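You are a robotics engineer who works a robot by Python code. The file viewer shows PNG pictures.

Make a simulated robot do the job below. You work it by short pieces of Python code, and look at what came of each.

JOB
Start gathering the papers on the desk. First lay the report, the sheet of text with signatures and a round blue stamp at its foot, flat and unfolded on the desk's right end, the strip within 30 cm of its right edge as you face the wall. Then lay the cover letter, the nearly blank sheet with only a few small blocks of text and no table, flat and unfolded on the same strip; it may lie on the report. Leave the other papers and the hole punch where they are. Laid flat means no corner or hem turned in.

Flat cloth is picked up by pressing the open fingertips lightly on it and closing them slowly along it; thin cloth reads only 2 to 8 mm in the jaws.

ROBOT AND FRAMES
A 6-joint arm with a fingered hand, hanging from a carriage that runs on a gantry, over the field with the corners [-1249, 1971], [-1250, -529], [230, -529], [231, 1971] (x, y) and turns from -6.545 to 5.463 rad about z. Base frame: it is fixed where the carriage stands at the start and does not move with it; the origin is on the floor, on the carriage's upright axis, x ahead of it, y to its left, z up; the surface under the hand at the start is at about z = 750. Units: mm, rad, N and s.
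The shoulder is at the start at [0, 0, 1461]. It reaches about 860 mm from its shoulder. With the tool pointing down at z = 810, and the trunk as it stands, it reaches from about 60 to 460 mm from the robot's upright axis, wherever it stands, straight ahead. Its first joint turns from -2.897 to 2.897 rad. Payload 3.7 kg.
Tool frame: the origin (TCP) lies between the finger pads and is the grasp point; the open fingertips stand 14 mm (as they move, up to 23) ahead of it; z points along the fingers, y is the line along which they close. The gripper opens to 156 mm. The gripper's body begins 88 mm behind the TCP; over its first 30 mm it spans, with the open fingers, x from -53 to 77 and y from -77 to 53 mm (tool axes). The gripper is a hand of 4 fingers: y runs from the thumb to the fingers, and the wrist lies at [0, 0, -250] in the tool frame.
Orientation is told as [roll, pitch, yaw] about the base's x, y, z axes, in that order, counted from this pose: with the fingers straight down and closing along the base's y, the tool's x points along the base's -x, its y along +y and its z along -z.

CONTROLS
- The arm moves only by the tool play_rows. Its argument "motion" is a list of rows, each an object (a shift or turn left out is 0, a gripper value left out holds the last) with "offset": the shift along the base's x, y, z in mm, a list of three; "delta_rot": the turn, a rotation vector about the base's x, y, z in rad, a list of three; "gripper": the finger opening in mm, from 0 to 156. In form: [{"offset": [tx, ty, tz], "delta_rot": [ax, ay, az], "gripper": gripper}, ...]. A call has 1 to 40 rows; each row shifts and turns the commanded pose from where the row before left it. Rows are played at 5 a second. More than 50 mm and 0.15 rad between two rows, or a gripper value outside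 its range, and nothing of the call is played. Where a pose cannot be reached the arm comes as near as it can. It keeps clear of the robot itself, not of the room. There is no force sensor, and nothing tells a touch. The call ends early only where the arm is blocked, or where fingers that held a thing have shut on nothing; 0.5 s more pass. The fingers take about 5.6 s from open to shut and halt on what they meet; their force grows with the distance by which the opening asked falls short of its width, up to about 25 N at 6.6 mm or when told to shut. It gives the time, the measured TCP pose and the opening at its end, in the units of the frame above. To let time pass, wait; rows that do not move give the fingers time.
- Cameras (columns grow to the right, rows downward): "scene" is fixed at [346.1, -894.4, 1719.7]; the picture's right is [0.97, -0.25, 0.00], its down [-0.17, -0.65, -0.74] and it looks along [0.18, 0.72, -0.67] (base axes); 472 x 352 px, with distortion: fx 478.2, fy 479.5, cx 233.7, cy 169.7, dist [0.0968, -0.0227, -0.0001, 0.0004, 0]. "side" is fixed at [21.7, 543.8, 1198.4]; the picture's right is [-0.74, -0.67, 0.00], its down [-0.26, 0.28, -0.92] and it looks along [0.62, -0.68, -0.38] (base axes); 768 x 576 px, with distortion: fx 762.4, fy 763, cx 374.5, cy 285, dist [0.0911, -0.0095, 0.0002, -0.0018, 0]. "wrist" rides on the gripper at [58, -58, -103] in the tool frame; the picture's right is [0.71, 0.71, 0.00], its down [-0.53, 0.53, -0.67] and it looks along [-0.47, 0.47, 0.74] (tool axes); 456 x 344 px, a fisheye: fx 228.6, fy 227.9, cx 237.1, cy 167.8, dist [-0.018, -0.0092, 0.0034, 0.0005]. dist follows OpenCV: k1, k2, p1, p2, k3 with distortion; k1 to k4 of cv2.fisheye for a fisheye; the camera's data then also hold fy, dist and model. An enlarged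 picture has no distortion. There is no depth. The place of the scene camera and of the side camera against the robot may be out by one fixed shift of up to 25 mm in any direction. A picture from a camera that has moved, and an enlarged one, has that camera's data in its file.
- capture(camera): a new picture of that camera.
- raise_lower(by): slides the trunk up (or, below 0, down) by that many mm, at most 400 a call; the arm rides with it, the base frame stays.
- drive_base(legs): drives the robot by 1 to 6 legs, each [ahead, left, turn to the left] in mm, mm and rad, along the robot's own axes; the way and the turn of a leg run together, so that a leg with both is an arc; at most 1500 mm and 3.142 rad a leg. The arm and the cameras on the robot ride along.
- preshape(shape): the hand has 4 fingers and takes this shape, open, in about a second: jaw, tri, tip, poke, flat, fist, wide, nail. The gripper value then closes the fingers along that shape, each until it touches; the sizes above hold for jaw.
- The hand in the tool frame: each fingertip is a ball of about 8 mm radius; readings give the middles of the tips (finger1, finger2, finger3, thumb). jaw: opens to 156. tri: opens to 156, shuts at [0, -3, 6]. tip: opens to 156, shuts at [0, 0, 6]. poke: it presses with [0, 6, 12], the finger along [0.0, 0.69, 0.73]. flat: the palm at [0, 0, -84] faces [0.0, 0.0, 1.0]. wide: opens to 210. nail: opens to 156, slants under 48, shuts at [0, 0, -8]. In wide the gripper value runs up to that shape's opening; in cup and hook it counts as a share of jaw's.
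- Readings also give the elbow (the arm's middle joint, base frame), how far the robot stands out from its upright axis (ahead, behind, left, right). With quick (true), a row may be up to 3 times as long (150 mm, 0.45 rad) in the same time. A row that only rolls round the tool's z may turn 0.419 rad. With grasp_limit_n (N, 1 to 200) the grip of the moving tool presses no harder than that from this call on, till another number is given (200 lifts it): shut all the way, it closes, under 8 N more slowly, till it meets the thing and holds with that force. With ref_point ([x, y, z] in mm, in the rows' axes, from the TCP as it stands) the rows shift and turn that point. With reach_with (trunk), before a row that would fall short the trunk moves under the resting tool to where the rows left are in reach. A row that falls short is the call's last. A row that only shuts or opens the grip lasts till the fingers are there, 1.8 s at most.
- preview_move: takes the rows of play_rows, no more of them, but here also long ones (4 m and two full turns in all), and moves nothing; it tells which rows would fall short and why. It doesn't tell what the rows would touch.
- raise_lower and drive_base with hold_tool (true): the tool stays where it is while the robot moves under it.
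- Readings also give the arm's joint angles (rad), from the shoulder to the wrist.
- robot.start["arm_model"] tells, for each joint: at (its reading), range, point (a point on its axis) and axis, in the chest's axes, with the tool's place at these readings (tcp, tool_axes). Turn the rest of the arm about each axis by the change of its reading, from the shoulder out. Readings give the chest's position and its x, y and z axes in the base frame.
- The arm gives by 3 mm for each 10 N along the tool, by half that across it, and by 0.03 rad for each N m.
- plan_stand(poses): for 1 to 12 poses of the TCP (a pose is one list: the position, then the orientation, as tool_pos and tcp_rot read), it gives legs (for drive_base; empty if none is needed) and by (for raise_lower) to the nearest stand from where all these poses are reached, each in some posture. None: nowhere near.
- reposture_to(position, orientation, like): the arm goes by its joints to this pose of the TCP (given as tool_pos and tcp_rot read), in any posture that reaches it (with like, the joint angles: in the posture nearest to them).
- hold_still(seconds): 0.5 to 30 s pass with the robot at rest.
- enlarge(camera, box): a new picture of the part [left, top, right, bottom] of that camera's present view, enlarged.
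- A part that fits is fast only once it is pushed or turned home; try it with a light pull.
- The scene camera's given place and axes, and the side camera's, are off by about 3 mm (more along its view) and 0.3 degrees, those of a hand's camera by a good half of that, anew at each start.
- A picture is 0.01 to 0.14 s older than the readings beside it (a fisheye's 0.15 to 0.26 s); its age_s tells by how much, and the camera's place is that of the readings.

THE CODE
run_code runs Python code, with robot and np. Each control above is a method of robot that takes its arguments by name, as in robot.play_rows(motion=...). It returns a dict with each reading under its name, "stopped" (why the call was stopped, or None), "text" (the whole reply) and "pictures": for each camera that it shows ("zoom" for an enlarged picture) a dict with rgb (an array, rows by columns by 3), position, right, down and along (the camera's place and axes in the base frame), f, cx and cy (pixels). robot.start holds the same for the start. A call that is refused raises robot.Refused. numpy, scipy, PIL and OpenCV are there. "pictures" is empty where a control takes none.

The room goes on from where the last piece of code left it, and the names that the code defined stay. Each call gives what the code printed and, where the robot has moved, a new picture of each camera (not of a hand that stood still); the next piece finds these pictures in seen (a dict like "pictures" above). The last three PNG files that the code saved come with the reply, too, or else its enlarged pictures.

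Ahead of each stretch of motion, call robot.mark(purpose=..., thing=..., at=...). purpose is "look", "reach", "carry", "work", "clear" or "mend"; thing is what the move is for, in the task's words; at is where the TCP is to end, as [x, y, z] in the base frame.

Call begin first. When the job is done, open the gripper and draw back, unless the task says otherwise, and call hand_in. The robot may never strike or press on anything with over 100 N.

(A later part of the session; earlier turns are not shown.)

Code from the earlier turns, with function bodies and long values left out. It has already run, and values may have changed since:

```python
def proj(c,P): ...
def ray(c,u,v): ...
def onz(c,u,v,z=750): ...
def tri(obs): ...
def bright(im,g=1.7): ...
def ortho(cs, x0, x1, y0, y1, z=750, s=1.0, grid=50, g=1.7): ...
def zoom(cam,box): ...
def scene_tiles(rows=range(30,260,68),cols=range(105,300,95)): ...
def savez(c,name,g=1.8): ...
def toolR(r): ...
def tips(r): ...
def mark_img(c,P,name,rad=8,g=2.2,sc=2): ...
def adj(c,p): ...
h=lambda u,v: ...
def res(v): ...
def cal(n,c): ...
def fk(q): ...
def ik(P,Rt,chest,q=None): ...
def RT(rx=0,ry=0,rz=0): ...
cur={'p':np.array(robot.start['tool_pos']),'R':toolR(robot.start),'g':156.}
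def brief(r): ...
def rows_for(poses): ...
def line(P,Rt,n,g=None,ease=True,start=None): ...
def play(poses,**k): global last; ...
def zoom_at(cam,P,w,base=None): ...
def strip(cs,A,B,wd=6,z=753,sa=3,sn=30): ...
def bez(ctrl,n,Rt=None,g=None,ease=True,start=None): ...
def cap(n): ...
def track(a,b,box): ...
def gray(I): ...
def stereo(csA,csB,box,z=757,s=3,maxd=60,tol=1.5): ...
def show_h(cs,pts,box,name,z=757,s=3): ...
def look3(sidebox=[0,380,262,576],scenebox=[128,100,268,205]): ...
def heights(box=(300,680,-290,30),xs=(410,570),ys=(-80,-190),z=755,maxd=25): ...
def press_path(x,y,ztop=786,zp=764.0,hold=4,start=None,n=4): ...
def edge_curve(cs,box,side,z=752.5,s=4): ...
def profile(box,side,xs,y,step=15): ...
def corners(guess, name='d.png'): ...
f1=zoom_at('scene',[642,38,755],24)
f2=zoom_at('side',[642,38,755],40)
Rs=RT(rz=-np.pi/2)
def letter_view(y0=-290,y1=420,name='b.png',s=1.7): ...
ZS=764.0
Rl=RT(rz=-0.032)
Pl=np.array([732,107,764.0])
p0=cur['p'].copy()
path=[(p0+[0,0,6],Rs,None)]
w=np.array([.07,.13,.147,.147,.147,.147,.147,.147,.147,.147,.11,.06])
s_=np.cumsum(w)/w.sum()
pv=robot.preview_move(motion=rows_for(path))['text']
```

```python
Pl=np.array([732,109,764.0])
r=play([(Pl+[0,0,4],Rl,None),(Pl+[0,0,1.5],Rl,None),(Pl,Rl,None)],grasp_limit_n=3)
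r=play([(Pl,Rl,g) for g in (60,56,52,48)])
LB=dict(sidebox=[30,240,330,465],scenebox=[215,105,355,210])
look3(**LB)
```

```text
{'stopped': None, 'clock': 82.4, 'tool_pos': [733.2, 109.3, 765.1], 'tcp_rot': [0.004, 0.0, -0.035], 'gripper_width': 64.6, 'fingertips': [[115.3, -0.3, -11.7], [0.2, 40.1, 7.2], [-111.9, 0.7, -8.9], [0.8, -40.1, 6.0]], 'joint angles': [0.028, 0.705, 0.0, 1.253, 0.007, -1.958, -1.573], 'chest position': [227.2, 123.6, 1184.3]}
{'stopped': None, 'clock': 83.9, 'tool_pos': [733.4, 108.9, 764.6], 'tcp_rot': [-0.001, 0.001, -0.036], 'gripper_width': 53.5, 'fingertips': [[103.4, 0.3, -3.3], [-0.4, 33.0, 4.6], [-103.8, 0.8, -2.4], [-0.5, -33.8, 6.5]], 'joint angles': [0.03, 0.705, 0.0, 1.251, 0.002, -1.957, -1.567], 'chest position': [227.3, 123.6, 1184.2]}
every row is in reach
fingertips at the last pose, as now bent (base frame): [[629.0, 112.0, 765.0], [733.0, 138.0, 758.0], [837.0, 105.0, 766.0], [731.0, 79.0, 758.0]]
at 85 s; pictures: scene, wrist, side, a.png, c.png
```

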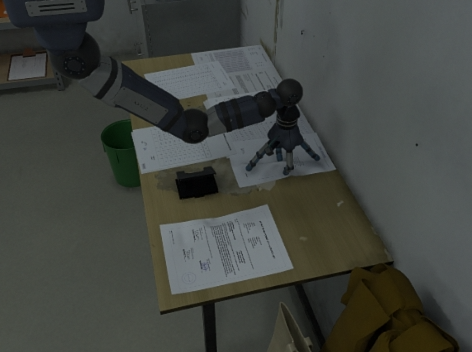

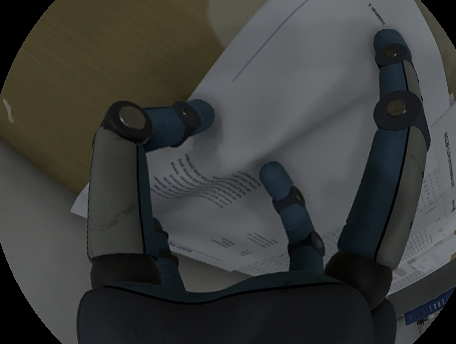

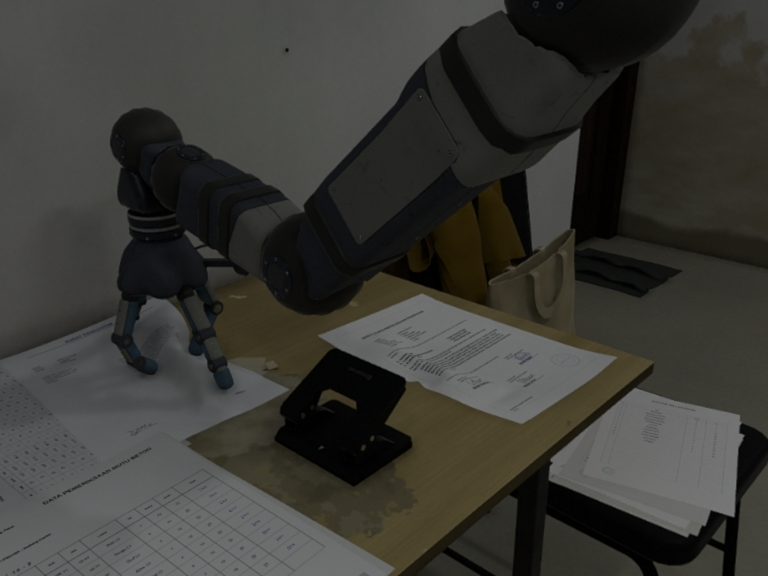

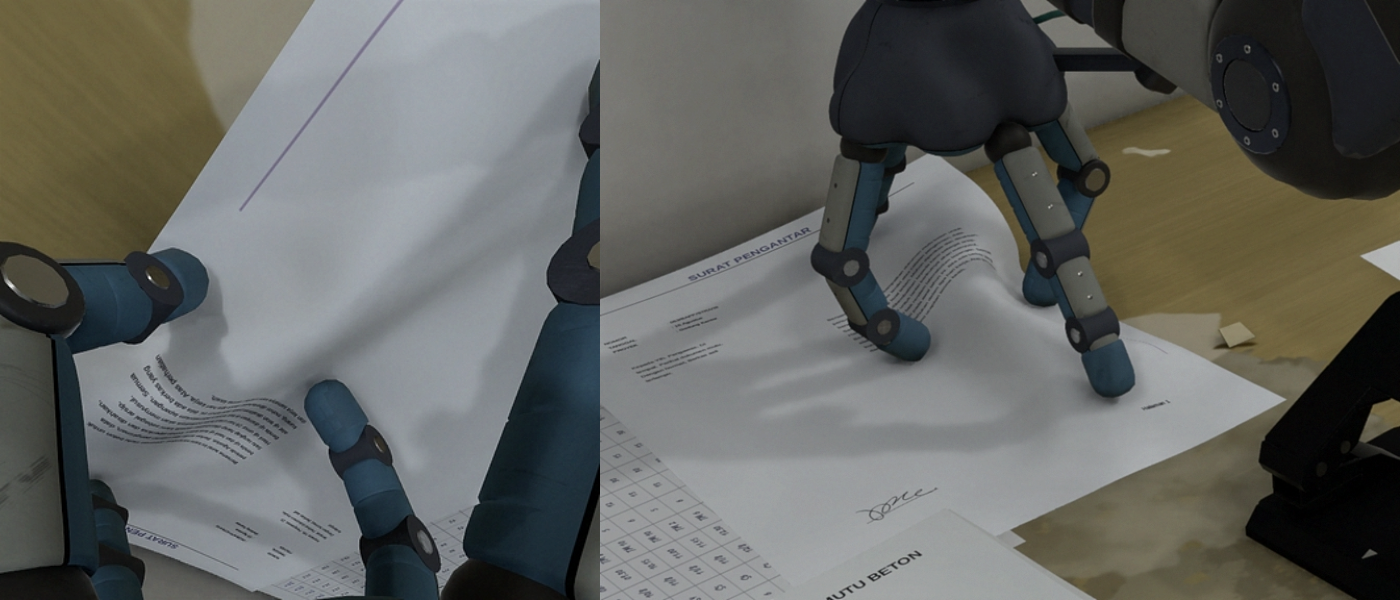

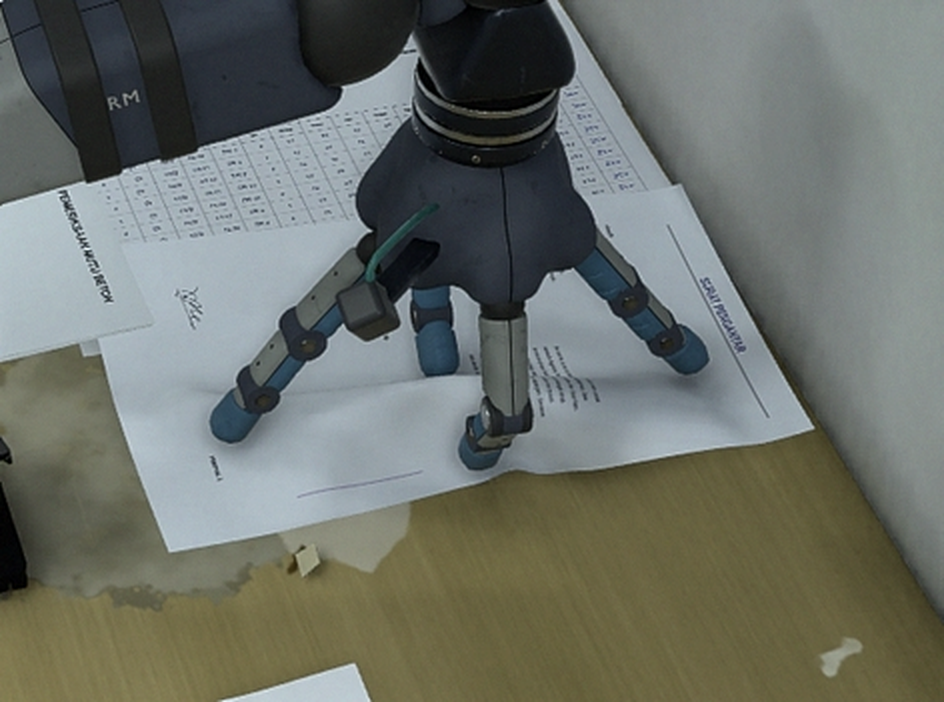

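```python
r=play([(Pl,Rl,g) for g in (42,36,30,24,18,15)],grasp_limit_n=4)
look3(**LB)
```

```text
{'stopped': None, 'clock': 86.3, 'tool_pos': [732.7, 107.9, 765.0], 'tcp_rot': [-0.001, 0.002, -0.037], 'gripper_width': 39.6, 'fingertips': [[99.7, -0.4, 0.1], [0.0, 22.7, 3.5], [-98.7, 0.1, 0.1], [0.4, -25.0, 4.3]], 'joint angles': [0.03, 0.705, 0.0, 1.25, -0.002, -1.957, -1.564], 'chest position': [227.3, 123.5, 1184.2]}
every row is in reach
fingertips at the last pose, as now bent (base frame): [[633.0, 112.0, 763.0], [733.0, 131.0, 758.0], [830.0, 106.0, 763.0], [731.0, 85.0, 758.0]]
at 87 s; pictures: scene, wrist, side, a.png, c.png
```

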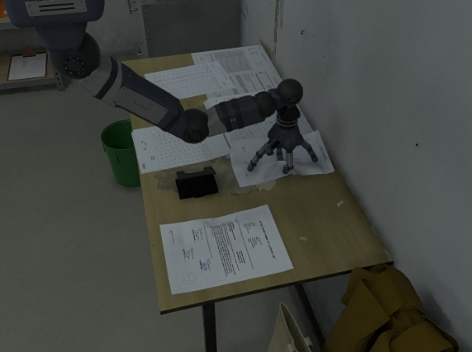

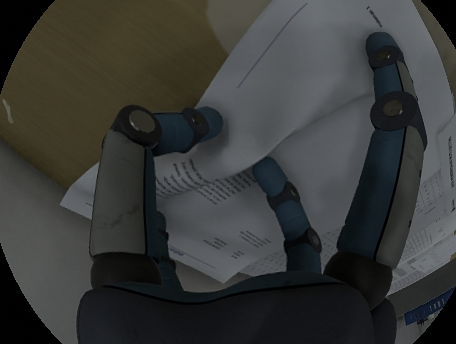

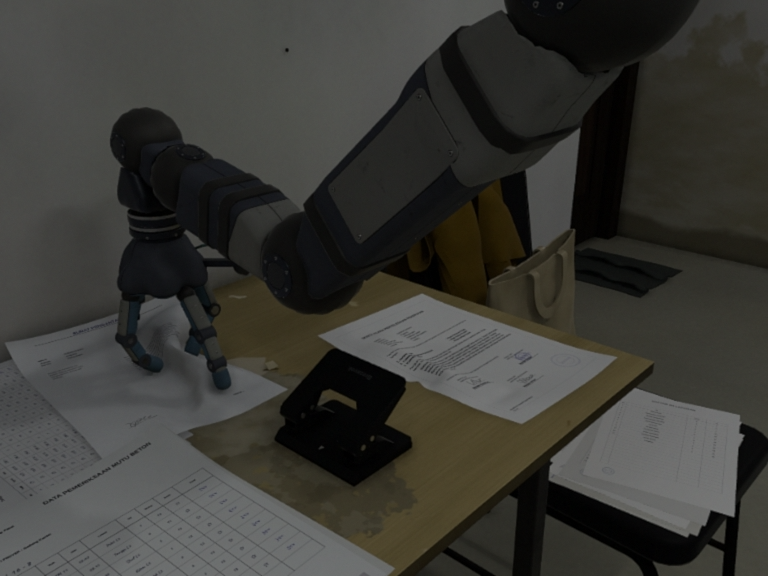

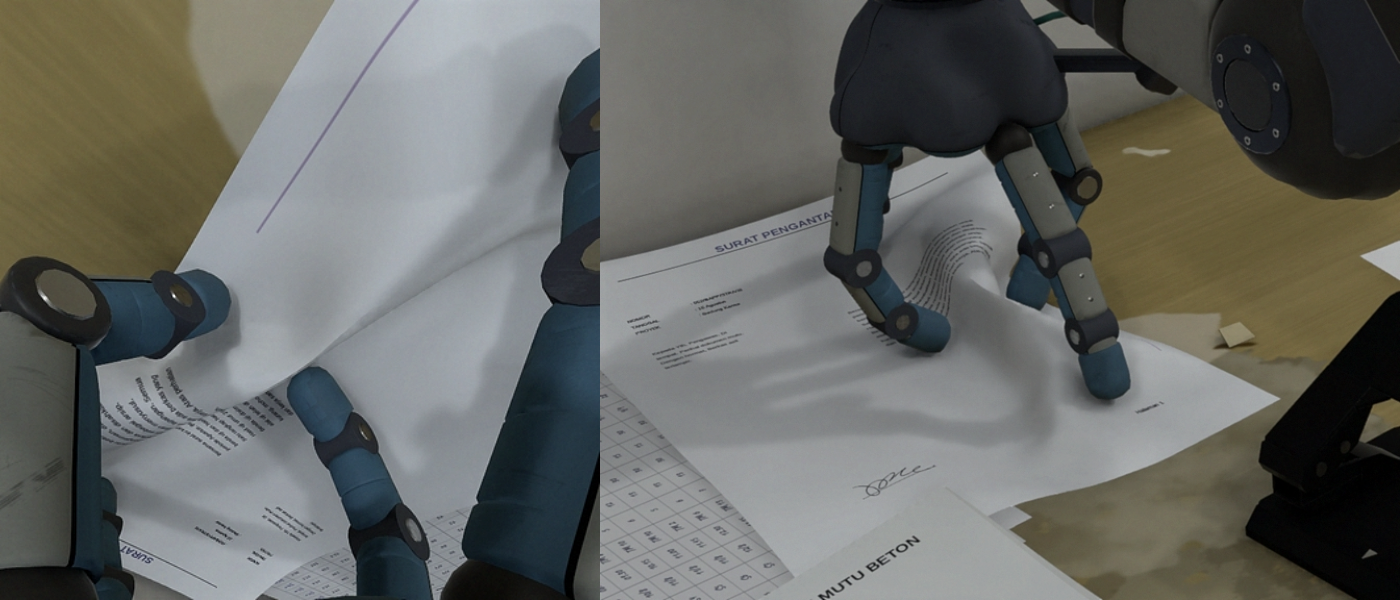

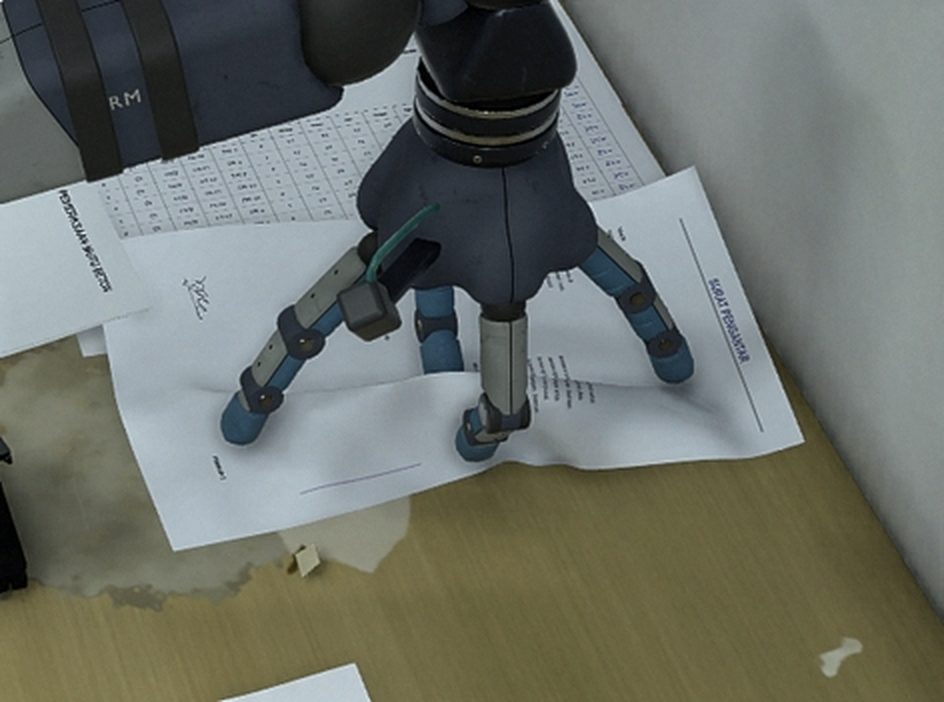

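```python
robot.mark(purpose='carry',thing='the cover letter',at=[493,-192,770])
r=play([(Pl+[0,0,dz],Rl,15) for dz in (0.5,1,1.5,2.5,4,7,11,15)],grasp_limit_n=5)
look3(sidebox=[0,240,400,540],scenebox=[185,95,345,215])
```

```text
{'stopped': None, 'clock': 88.7, 'tool_pos': [732.5, 108.8, 779.2], 'tcp_rot': [0.001, 0.0, -0.037], 'gripper_width': 25.2, 'fingertips': [[93.9, -0.8, 2.8], [0.0, 15.0, 3.0], [-93.5, -0.5, 2.2], [0.1, -15.5, 4.4]], 'joint angles': [0.03, 0.716, 0.0, 1.283, 0.002, -1.998, -1.567], 'chest position': [227.1, 123.6, 1184.2]}
every row is in reach
fingertips at the last pose, as now bent (base frame): [[638.0, 112.0, 775.0], [732.0, 122.0, 775.0], [826.0, 106.0, 776.0], [732.0, 95.0, 774.0]]
at 89 s; pictures: scene, wrist, side, a.png, c.png
```

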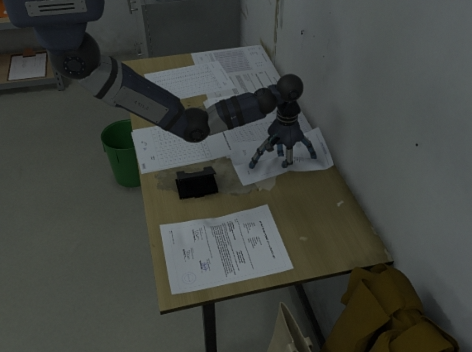

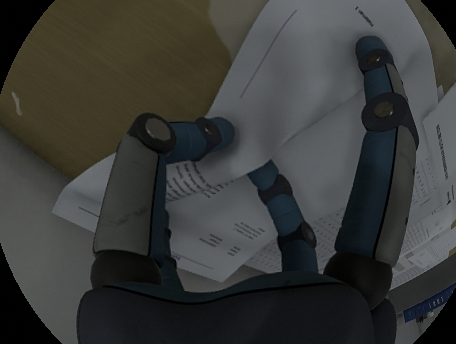

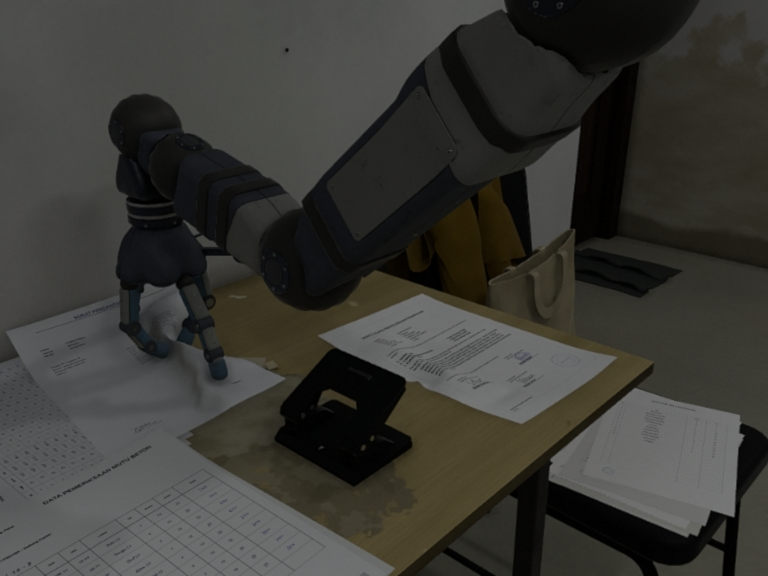

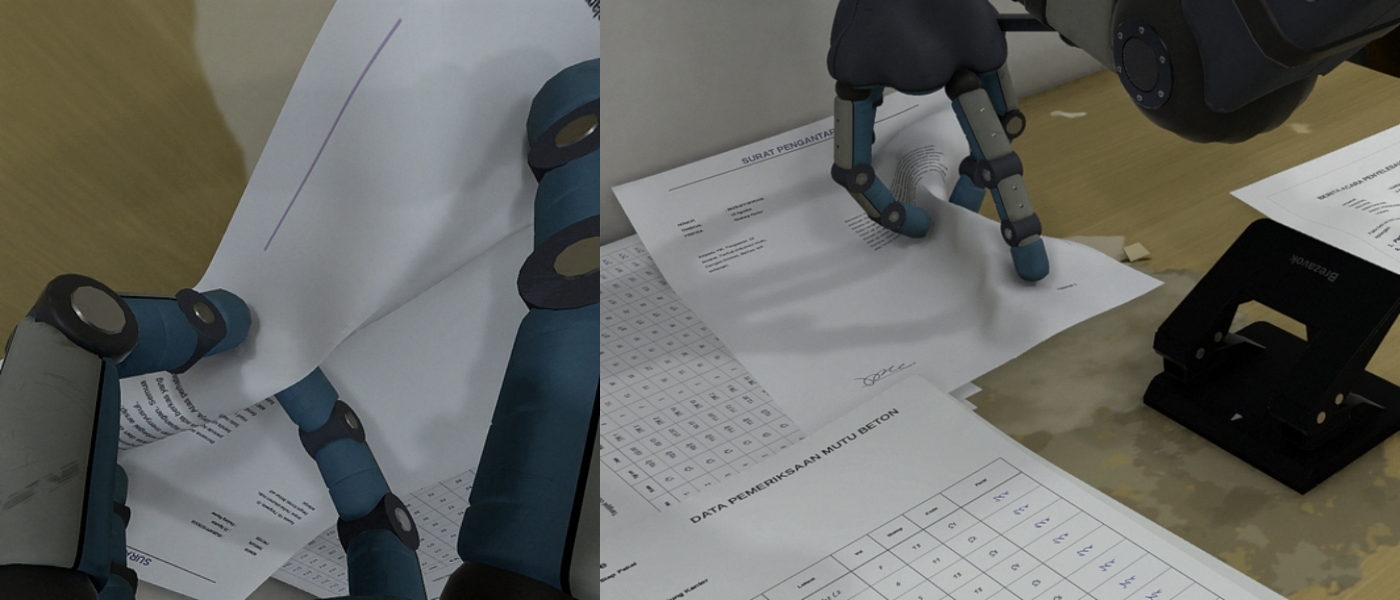

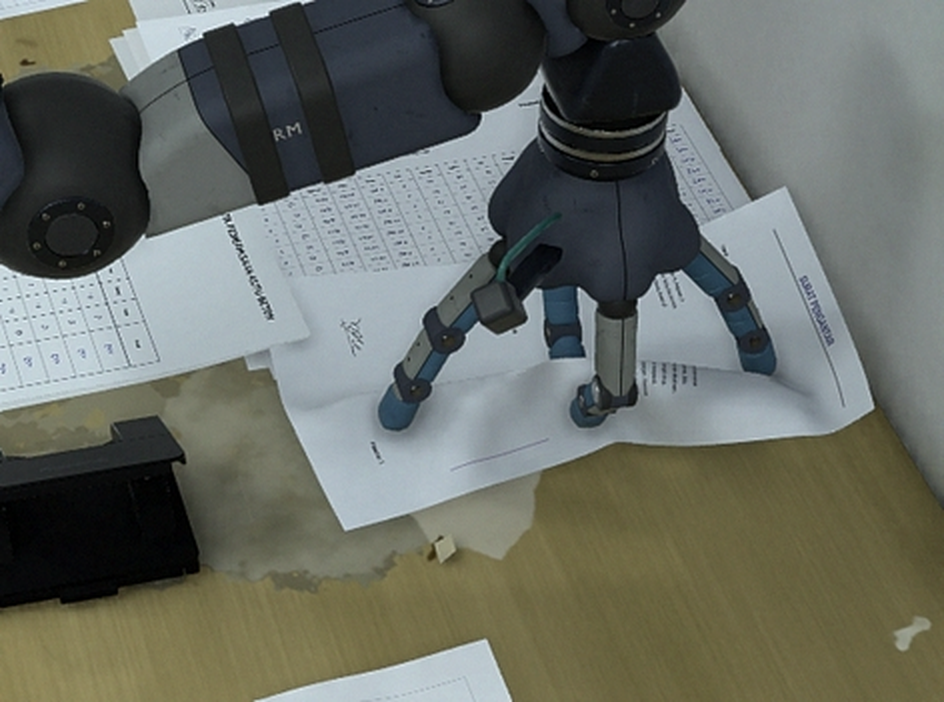

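```python
pr=profile((560,740,20,130),'R',(600,690),70,step=12)
print('chip',tri([(f1,345*472/640,205*351/480),(f2,(877-640)*1.2,218*1.2)]),tri([(f1,361*472/640,263*351/480),(f2,(980-640)*1.2,180*1.2)]))
path=line([733,45,785],Rl,6); print(robot.preview_move(motion=rows_for(path))['text'])
savez(zoom_at('side',[620,150,765],200),'c.png')
```

```text
R
[[736 724 711 699 686 674 662 650 639 627 615 606 588 587]
 [ 86  81  77  73  69  66  63  61  59  59  58  66  72  76]
 [  5   7   8  10  12  13  14  14  12  11  10   0  24  26]
 [ 46  34  22  11   0   0   0   0   0   0   0   0   0   0]]
chip (array([645.745,  44.129, 758.433]), [0.3, 0.3]) (array([644.68 ,  33.025, 758.265]), [0.3, 0.3])
every row is in reach
fingertips at the last pose, as now bent (base frame): [[639.0, 48.0, 781.0], [733.0, 58.0, 781.0], [827.0, 42.0, 781.0], [733.0, 31.0, 780.0]]
at 89 s; pictures: scene, wrist, side, c.png
```

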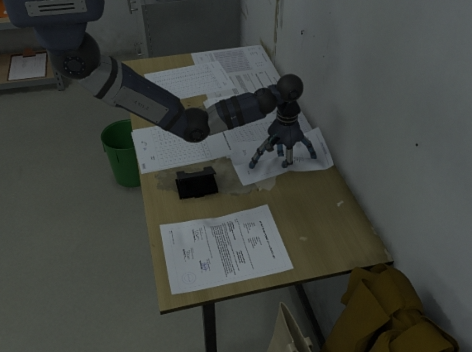

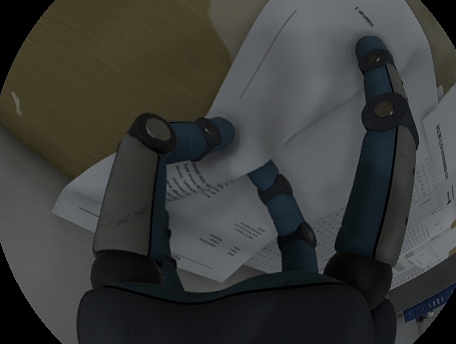

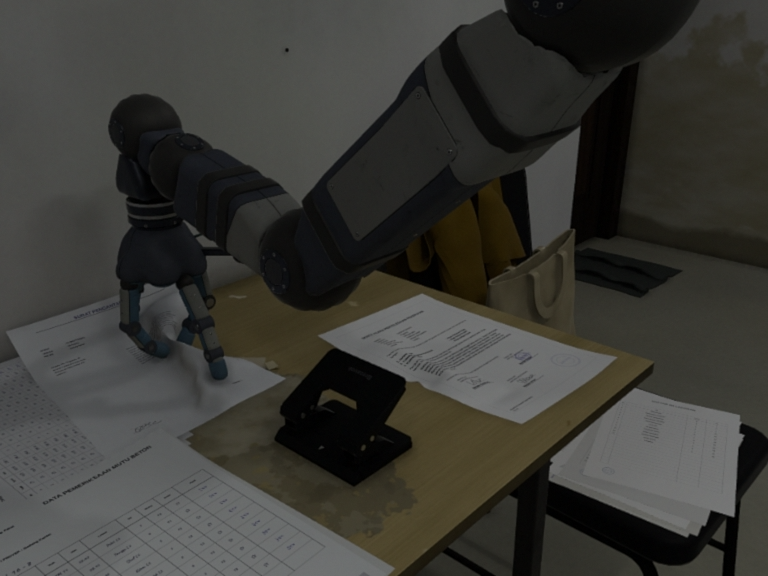

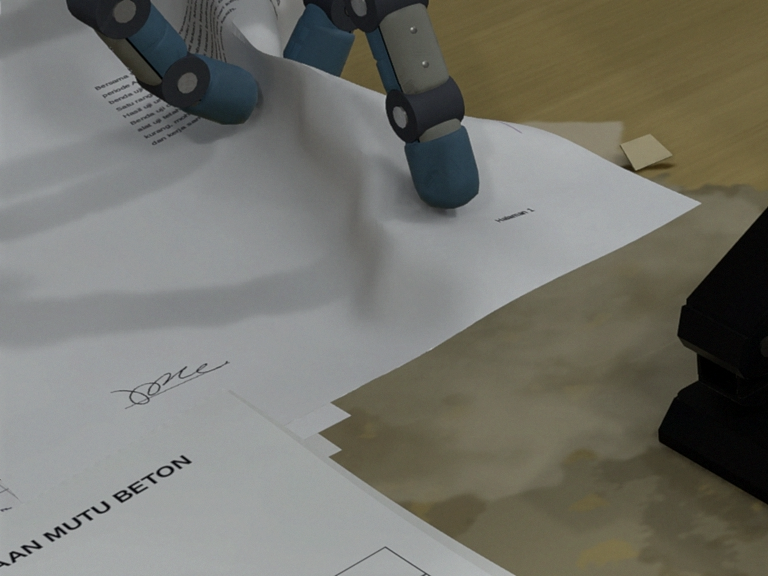

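```python
path=bez([[733,95,783],[733,45,785]],7,Rl)
pv=robot.preview_move(motion=rows_for(path))['text']; print(pv)
if not pv.startswith('every'): path=line([733,45,785],Rl,7)
r=play(path)
look3(sidebox=[0,240,400,540],scenebox=[185,95,345,215])
```

```text
every row is in reach
fingertips at the last pose, as now bent (base frame): [[639.0, 48.0, 781.0], [733.0, 58.0, 781.0], [827.0, 42.0, 782.0], [732.0, 31.0, 780.0]]
{'stopped': None, 'clock': 91.2, 'tool_pos': [732.2, 44.4, 784.6], 'tcp_rot': [0.003, 0.0, -0.037], 'gripper_width': 16.7, 'fingertips': [[93.9, -0.8, 2.8], [0.5, 9.5, 3.8], [-93.5, -0.5, 2.2], [-0.3, -13.0, 4.8]], 'joint angles': [0.155, 0.745, 0.0, 1.248, 0.003, -1.993, -1.695], 'chest position': [227.1, 123.6, 1184.2]}
every row is in reach
fingertips at the last pose, as now bent (base frame): [[639.0, 48.0, 781.0], [732.0, 55.0, 780.0], [827.0, 42.0, 782.0], [732.0, 32.0, 780.0]]
at 91 s; pictures: scene, wrist, side, a.png, c.png
```

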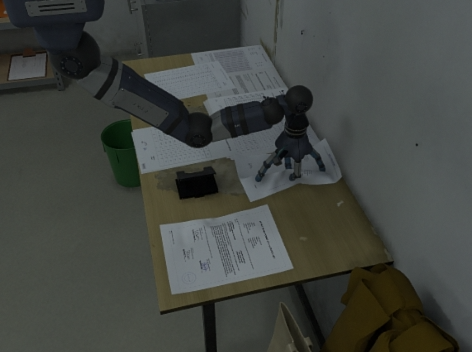

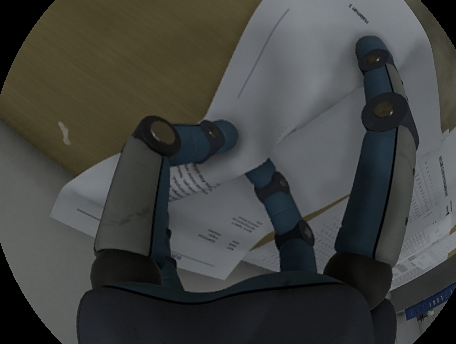

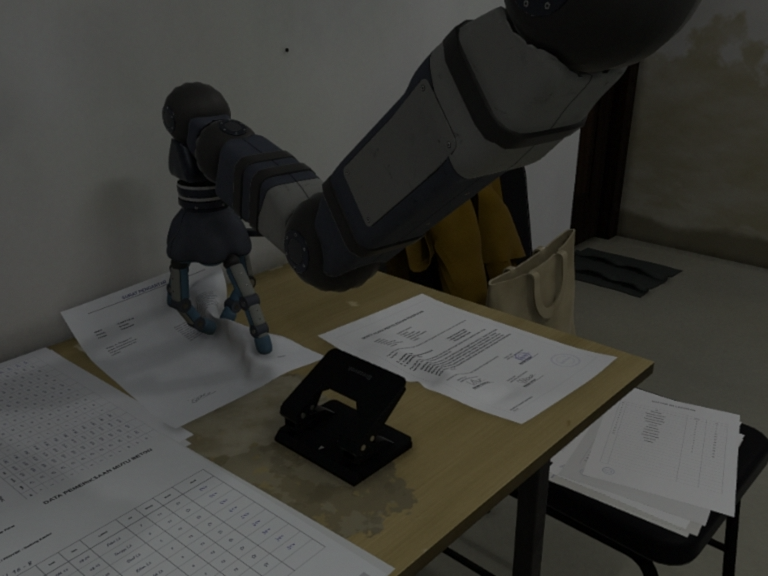

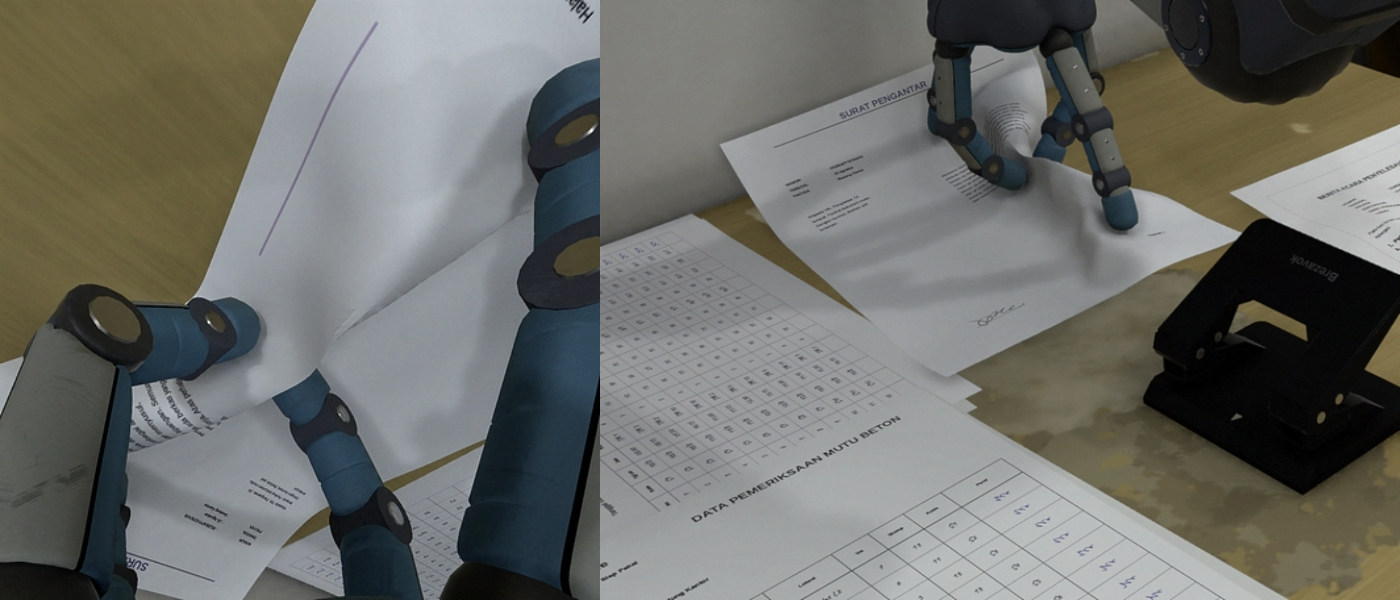

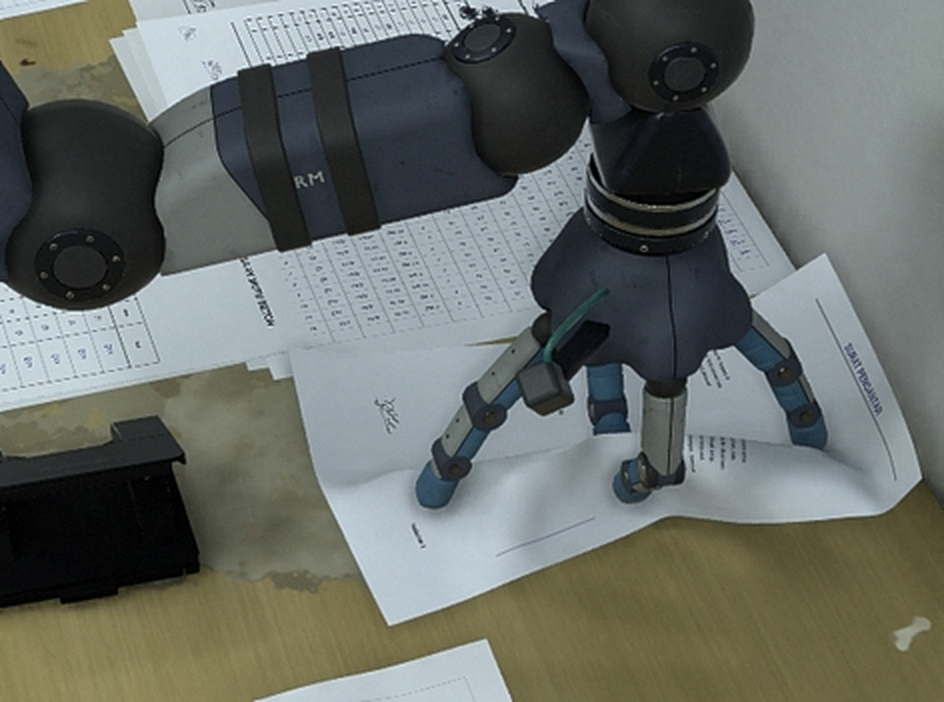

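```python
r=robot.raise_lower(by=125); brief(r); last=r
cur['p']=np.array(r['tool_pos']); cur['R']=toolR(r)
look3(sidebox=[0,110,400,410],scenebox=[200,70,360,190])
```

```text
{'stopped': None, 'clock': 93.2, 'tool_pos': [732.6, 44.3, 908.4], 'tcp_rot': [0.001, 0.0, -0.037], 'gripper_width': 11.8, 'fingertips': [[108.5, -0.3, -6.0], [0.4, 12.6, 5.9], [-108.7, 0.4, -5.3], [-0.2, -12.6, 5.9]], 'joint angles': [0.155, 0.745, 0.0, 1.25, 0.002, -1.995, -1.695], 'chest position': [225.9, 123.3, 1307.8]}
every row is in reach
fingertips at the last pose, as now bent (base frame): [[623.0, 48.0, 916.0], [733.0, 57.0, 903.0], [842.0, 40.0, 915.0], [732.0, 31.0, 903.0]]
at 94 s; pictures: scene, wrist, side, a.png, c.png
```

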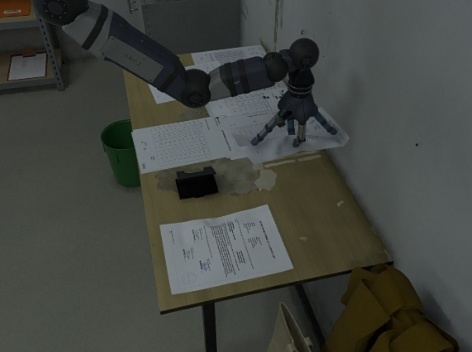

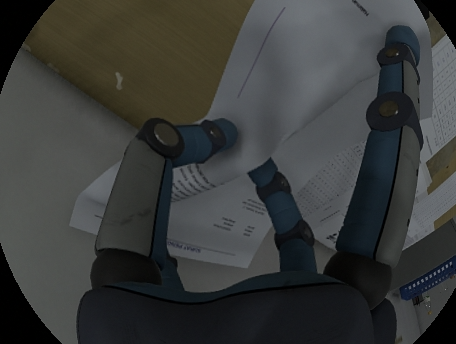

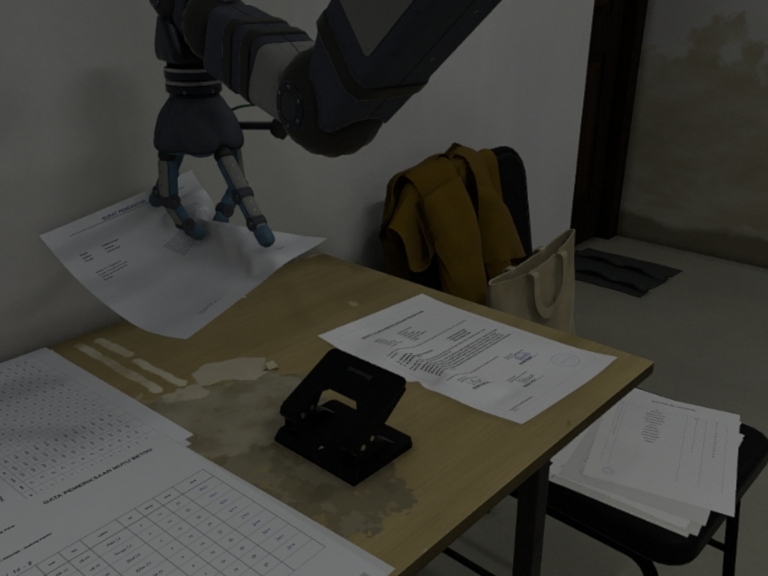

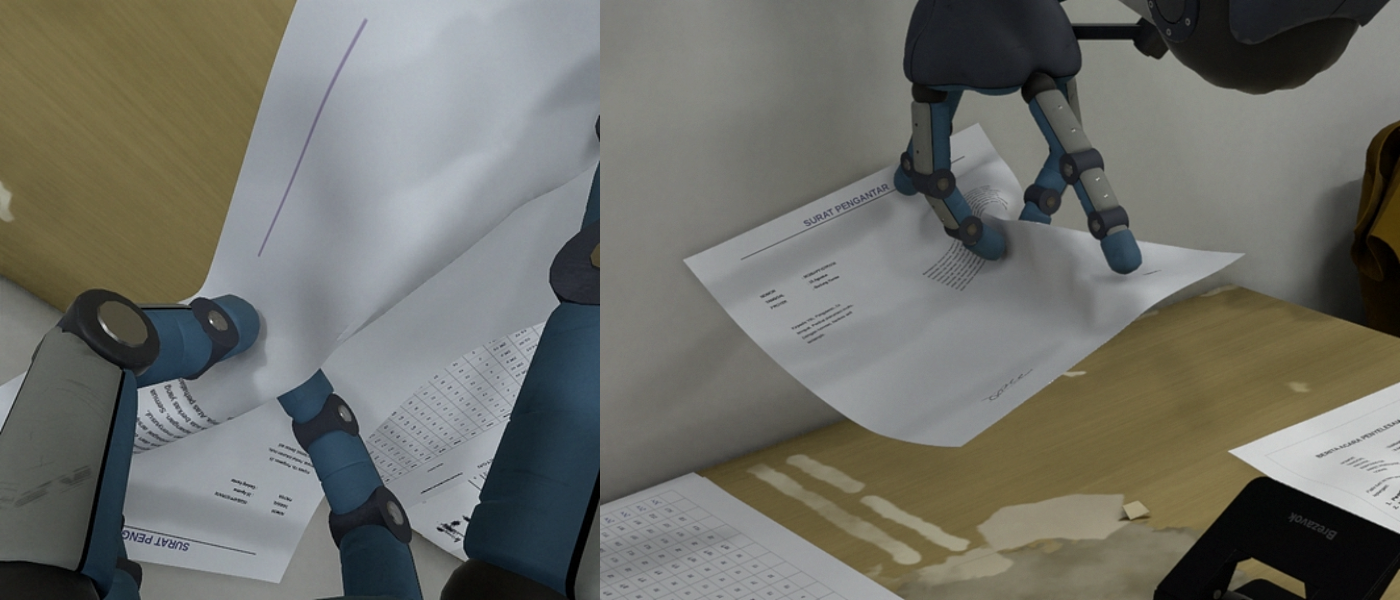

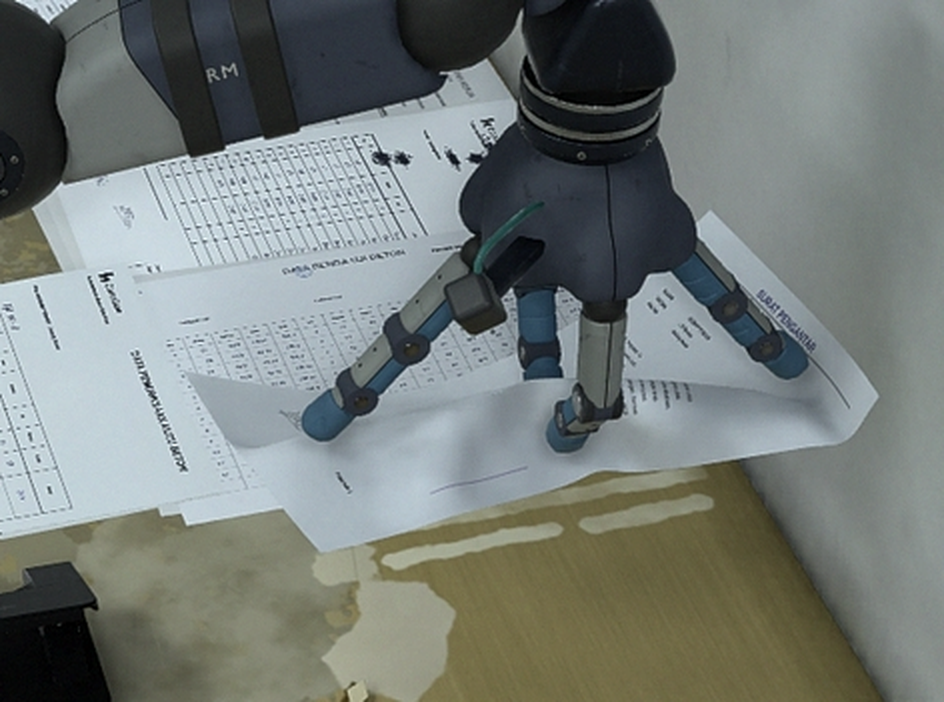

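```python
cs=cal('scene',zoom('scene',[200,70,360,190])); cd=cal('side',zoom('side',[0,110,400,410])); cw=cal('wrist',cap('wrist'))
S=lambda u,v:(cs,)+h(u,v); Dd=lambda u,v:(cd,(u-600)*.96,v*.96)
for n,obs in (('BL',[S(188,372),Dd(962,446)]),('BR',[S(320,553),Dd(1247,253)]),('TR',[S(879,397),Dd(978,123)]),('TL',[S(711,210),Dd(683,260),(cw,248,268)])):
    p,e=tri(obs); print(n,np.round(p-cur['p']),e)
# lowest part of the free edge: intersect side-camera rays with the wrist camera's view of that edge
wedge=np.array([(248,268),(262,243),(275,222),(303,208),(330,186),(364,160)],float)
wd=np.concatenate([np.linspace(wedge[i],wedge[i+1],30) for i in range(len(wedge)-1)])
for uv in ((760,350),(810,400),(860,430),(910,443)):
    o,d=ray(*Dd(*uv)); ts=np.arange(600,1100,1.); Q=o+ts[:,None]*d
    dist=np.linalg.norm(proj(cw,Q)[:,None]-wd[None],axis=2).min(1); k=dist.argmin(); print(np.round(Q[k]-cur['p']),round(dist[k],1))
ch=np.array(last['chest position'])
for rx in (0,0.15,0.3):
    for xy in ((493,-180),(600,-170),(690,-120)):
        ok=[z for z in range(740,1000,5) if ik(np.array([*xy,z]),RT(rx=rx),ch)[1]<.5]; print(rx,xy,(min(ok),max(ok)) if ok else None)
```

```text
BL [-139.  133.  -47.] [3.5, 3.5]
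BR [-131.  -66.   -0.] [0.9, 0.9]
TR [121. -66.  34.] [0.6, 0.6]
TL [129. 139.  -7.] [1.7, 3.4, 2.0]
[ 54. 136. -47.] 0.1
[ -6. 141. -58.] 0.2
[-52. 140. -61.] 1.3
[-68. 122. -70.] 24.5
0 (493, -180) (740, 830)
0 (600, -170) (740, 875)
0 (690, -120) (750, 925)
0.15 (493, -180) (745, 810)
0.15 (600, -170) (740, 865)
0.15 (690, -120) (795, 925)
0.3 (493, -180) (780, 800)
0.3 (600, -170) (845, 865)
0.3 (690, -120) (930, 935)
at 94 s; pictures: 359_zoom.png, 360_zoom.png
```

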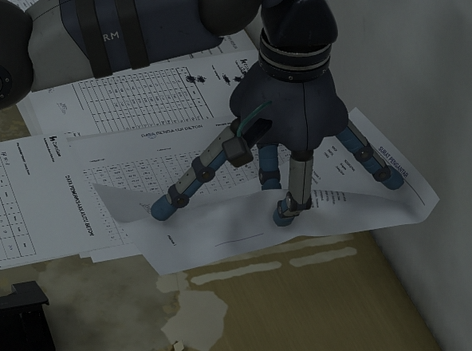

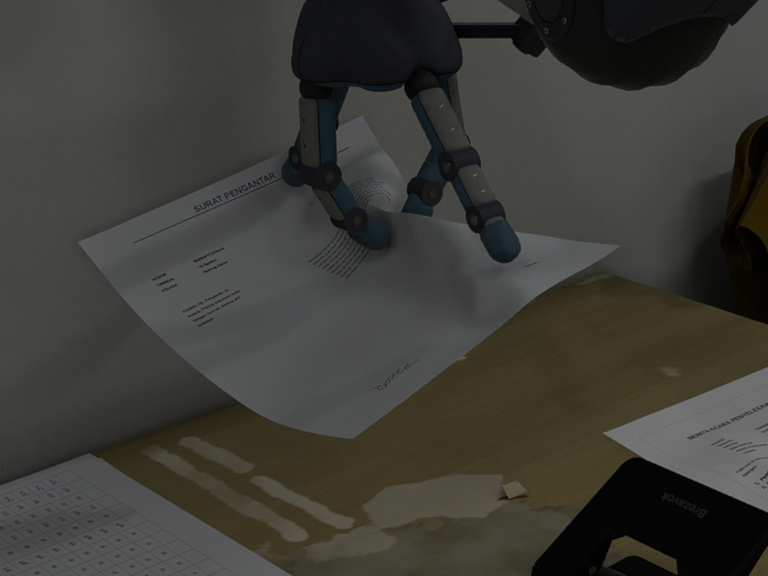

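```python
Rq=RT(rz=-0.04)
path=bez([[715,-130,905],[640,-195,880],[497,-188,824]],18,Rq)
print([np.round(p[0]).tolist() for p in path])
pv=robot.preview_move(motion=rows_for(path))['text']; print(pv)
if pv.startswith('every'):
    r=play(path)
    look3(sidebox=[280,180,640,450],scenebox=[135,160,325,302])
```

```text
[[732.0, 40.0, 908.0], [731.0, 27.0, 908.0], [728.0, 7.0, 907.0], [723.0, -17.0, 906.0], [716.0, -43.0, 904.0], [707.0, -70.0, 901.0], [695.0, -96.0, 897.0], [680.0, -119.0, 892.0], [662.0, -140.0, 886.0], [641.0, -156.0, 879.0], [619.0, -169.0, 870.0], [595.0, -178.0, 861.0], [571.0, -184.0, 852.0], [548.0, -187.0, 844.0], [528.0, -188.0, 836.0], [511.0, -188.0, 830.0], [501.0, -188.0, 825.0], [497.0, -188.0, 824.0]]
every row is in reach
fingertips at the last pose, as now bent (base frame): [[388.0, -184.0, 832.0], [498.0, -175.0, 819.0], [606.0, -192.0, 831.0], [497.0, -201.0, 819.0]]
{'stopped': None, 'clock': 98.2, 'tool_pos': [497.5, -188.0, 823.6], 'tcp_rot': [0.003, 0.0, -0.037], 'gripper_width': 11.8, 'fingertips': [[109.7, -0.2, -7.3], [0.4, 12.6, 5.9], [-108.9, -0.3, -6.3], [-0.2, -12.6, 5.9]], 'joint angles': [0.855, 0.368, 0.0, 1.602, 0.002, -1.97, -2.395], 'chest position': [225.8, 123.4, 1307.8]}
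every row is in reach
fingertips at the last pose, as now bent (base frame): [[388.0, -184.0, 832.0], [498.0, -175.0, 819.0], [606.0, -192.0, 831.0], [497.0, -201.0, 819.0]]
at 98 s; pictures: scene, wrist, side, a.png, c.png
```

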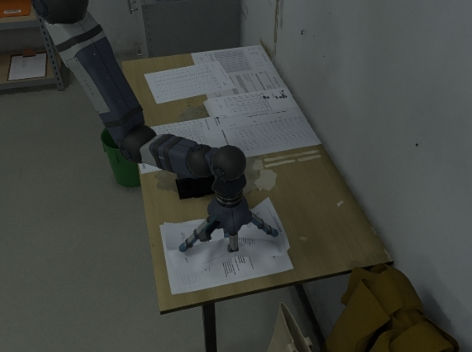

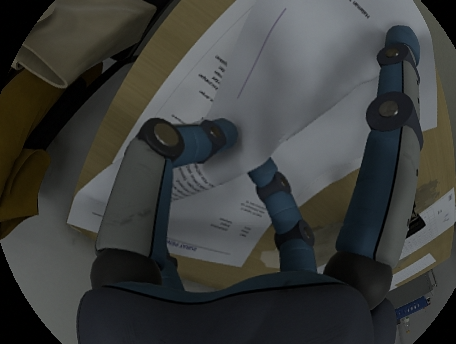

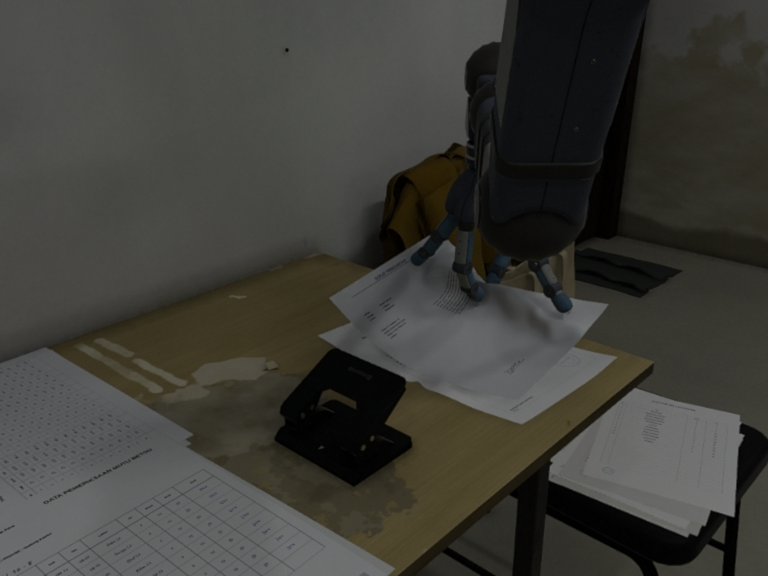

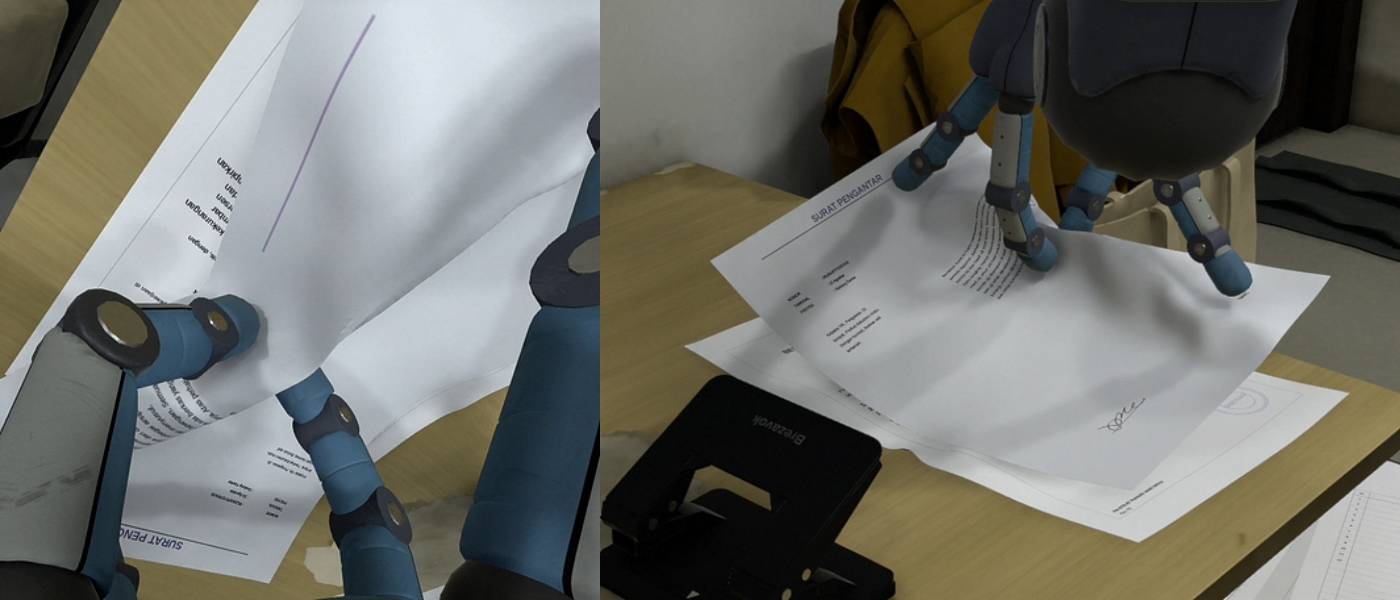

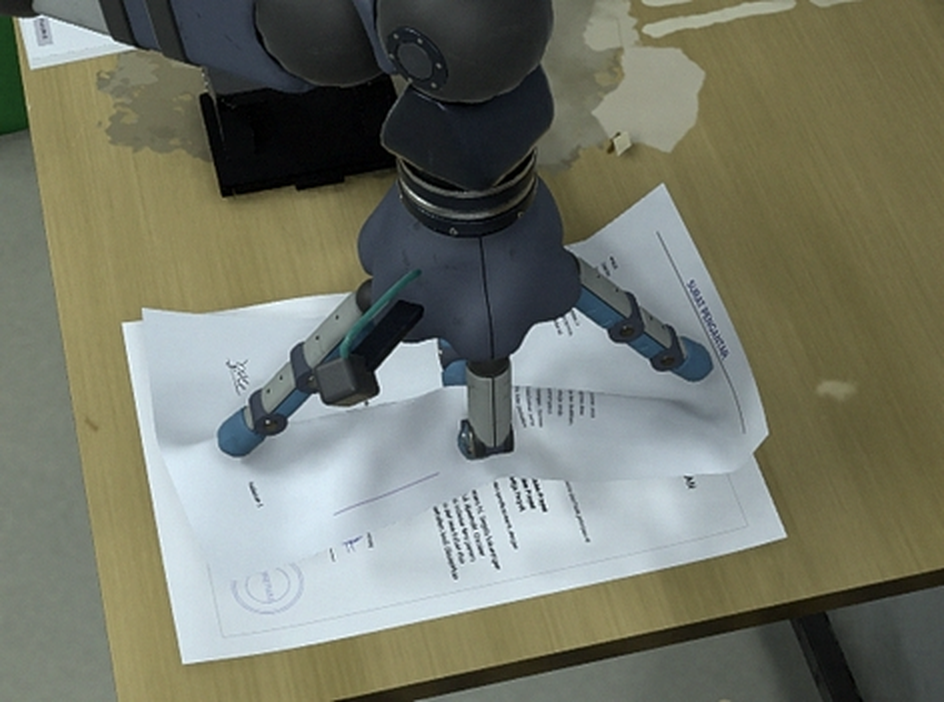

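```python
Pq=np.array([497,-192,772.])
path=line(Pq,Rq,7)
path+=[(Pq+[0,0,0.2*i],Rq,15+5*i) for i in range(1,11)]
r=play(path)
robot.mark(purpose='clear',thing='the cover letter',at=[497,-188,806])
r=play(line([497,-188,806],Rq,4))
look3(sidebox=[300,220,640,475],scenebox=[135,160,325,302])
```

```text
{'stopped': None, 'clock': 103.9, 'tool_pos': [498.7, -193.0, 774.7], 'tcp_rot': [0.001, 0.0, -0.037], 'gripper_width': 64.9, 'fingertips': [[111.1, -0.1, -8.2], [-0.2, 41.0, 6.4], [-114.1, 0.7, -10.9], [-0.4, -39.7, 6.5]], 'joint angles': [0.862, 0.354, 0.0, 1.435, 0.002, -1.789, -2.4], 'chest position': [225.9, 123.3, 1307.8]}
{'stopped': None, 'clock': 105.0, 'tool_pos': [498.0, -188.6, 805.0], 'tcp_rot': [-0.001, 0.001, -0.036], 'gripper_width': 64.6, 'fingertips': [[114.6, 0.1, -12.1], [-0.2, 41.0, 6.4], [-114.1, 0.7, -10.9], [-0.4, -39.7, 6.5]], 'joint angles': [0.853, 0.358, 0.0, 1.55, 0.0, -1.906, -2.391], 'chest position': [226.0, 123.4, 1307.8]}
every row is in reach
fingertips at the last pose, as now bent (base frame): [[383.0, -184.0, 819.0], [499.0, -147.0, 801.0], [611.0, -192.0, 817.0], [496.0, -228.0, 801.0]]
at 105 s; pictures: scene, wrist, side, a.png, c.png
```

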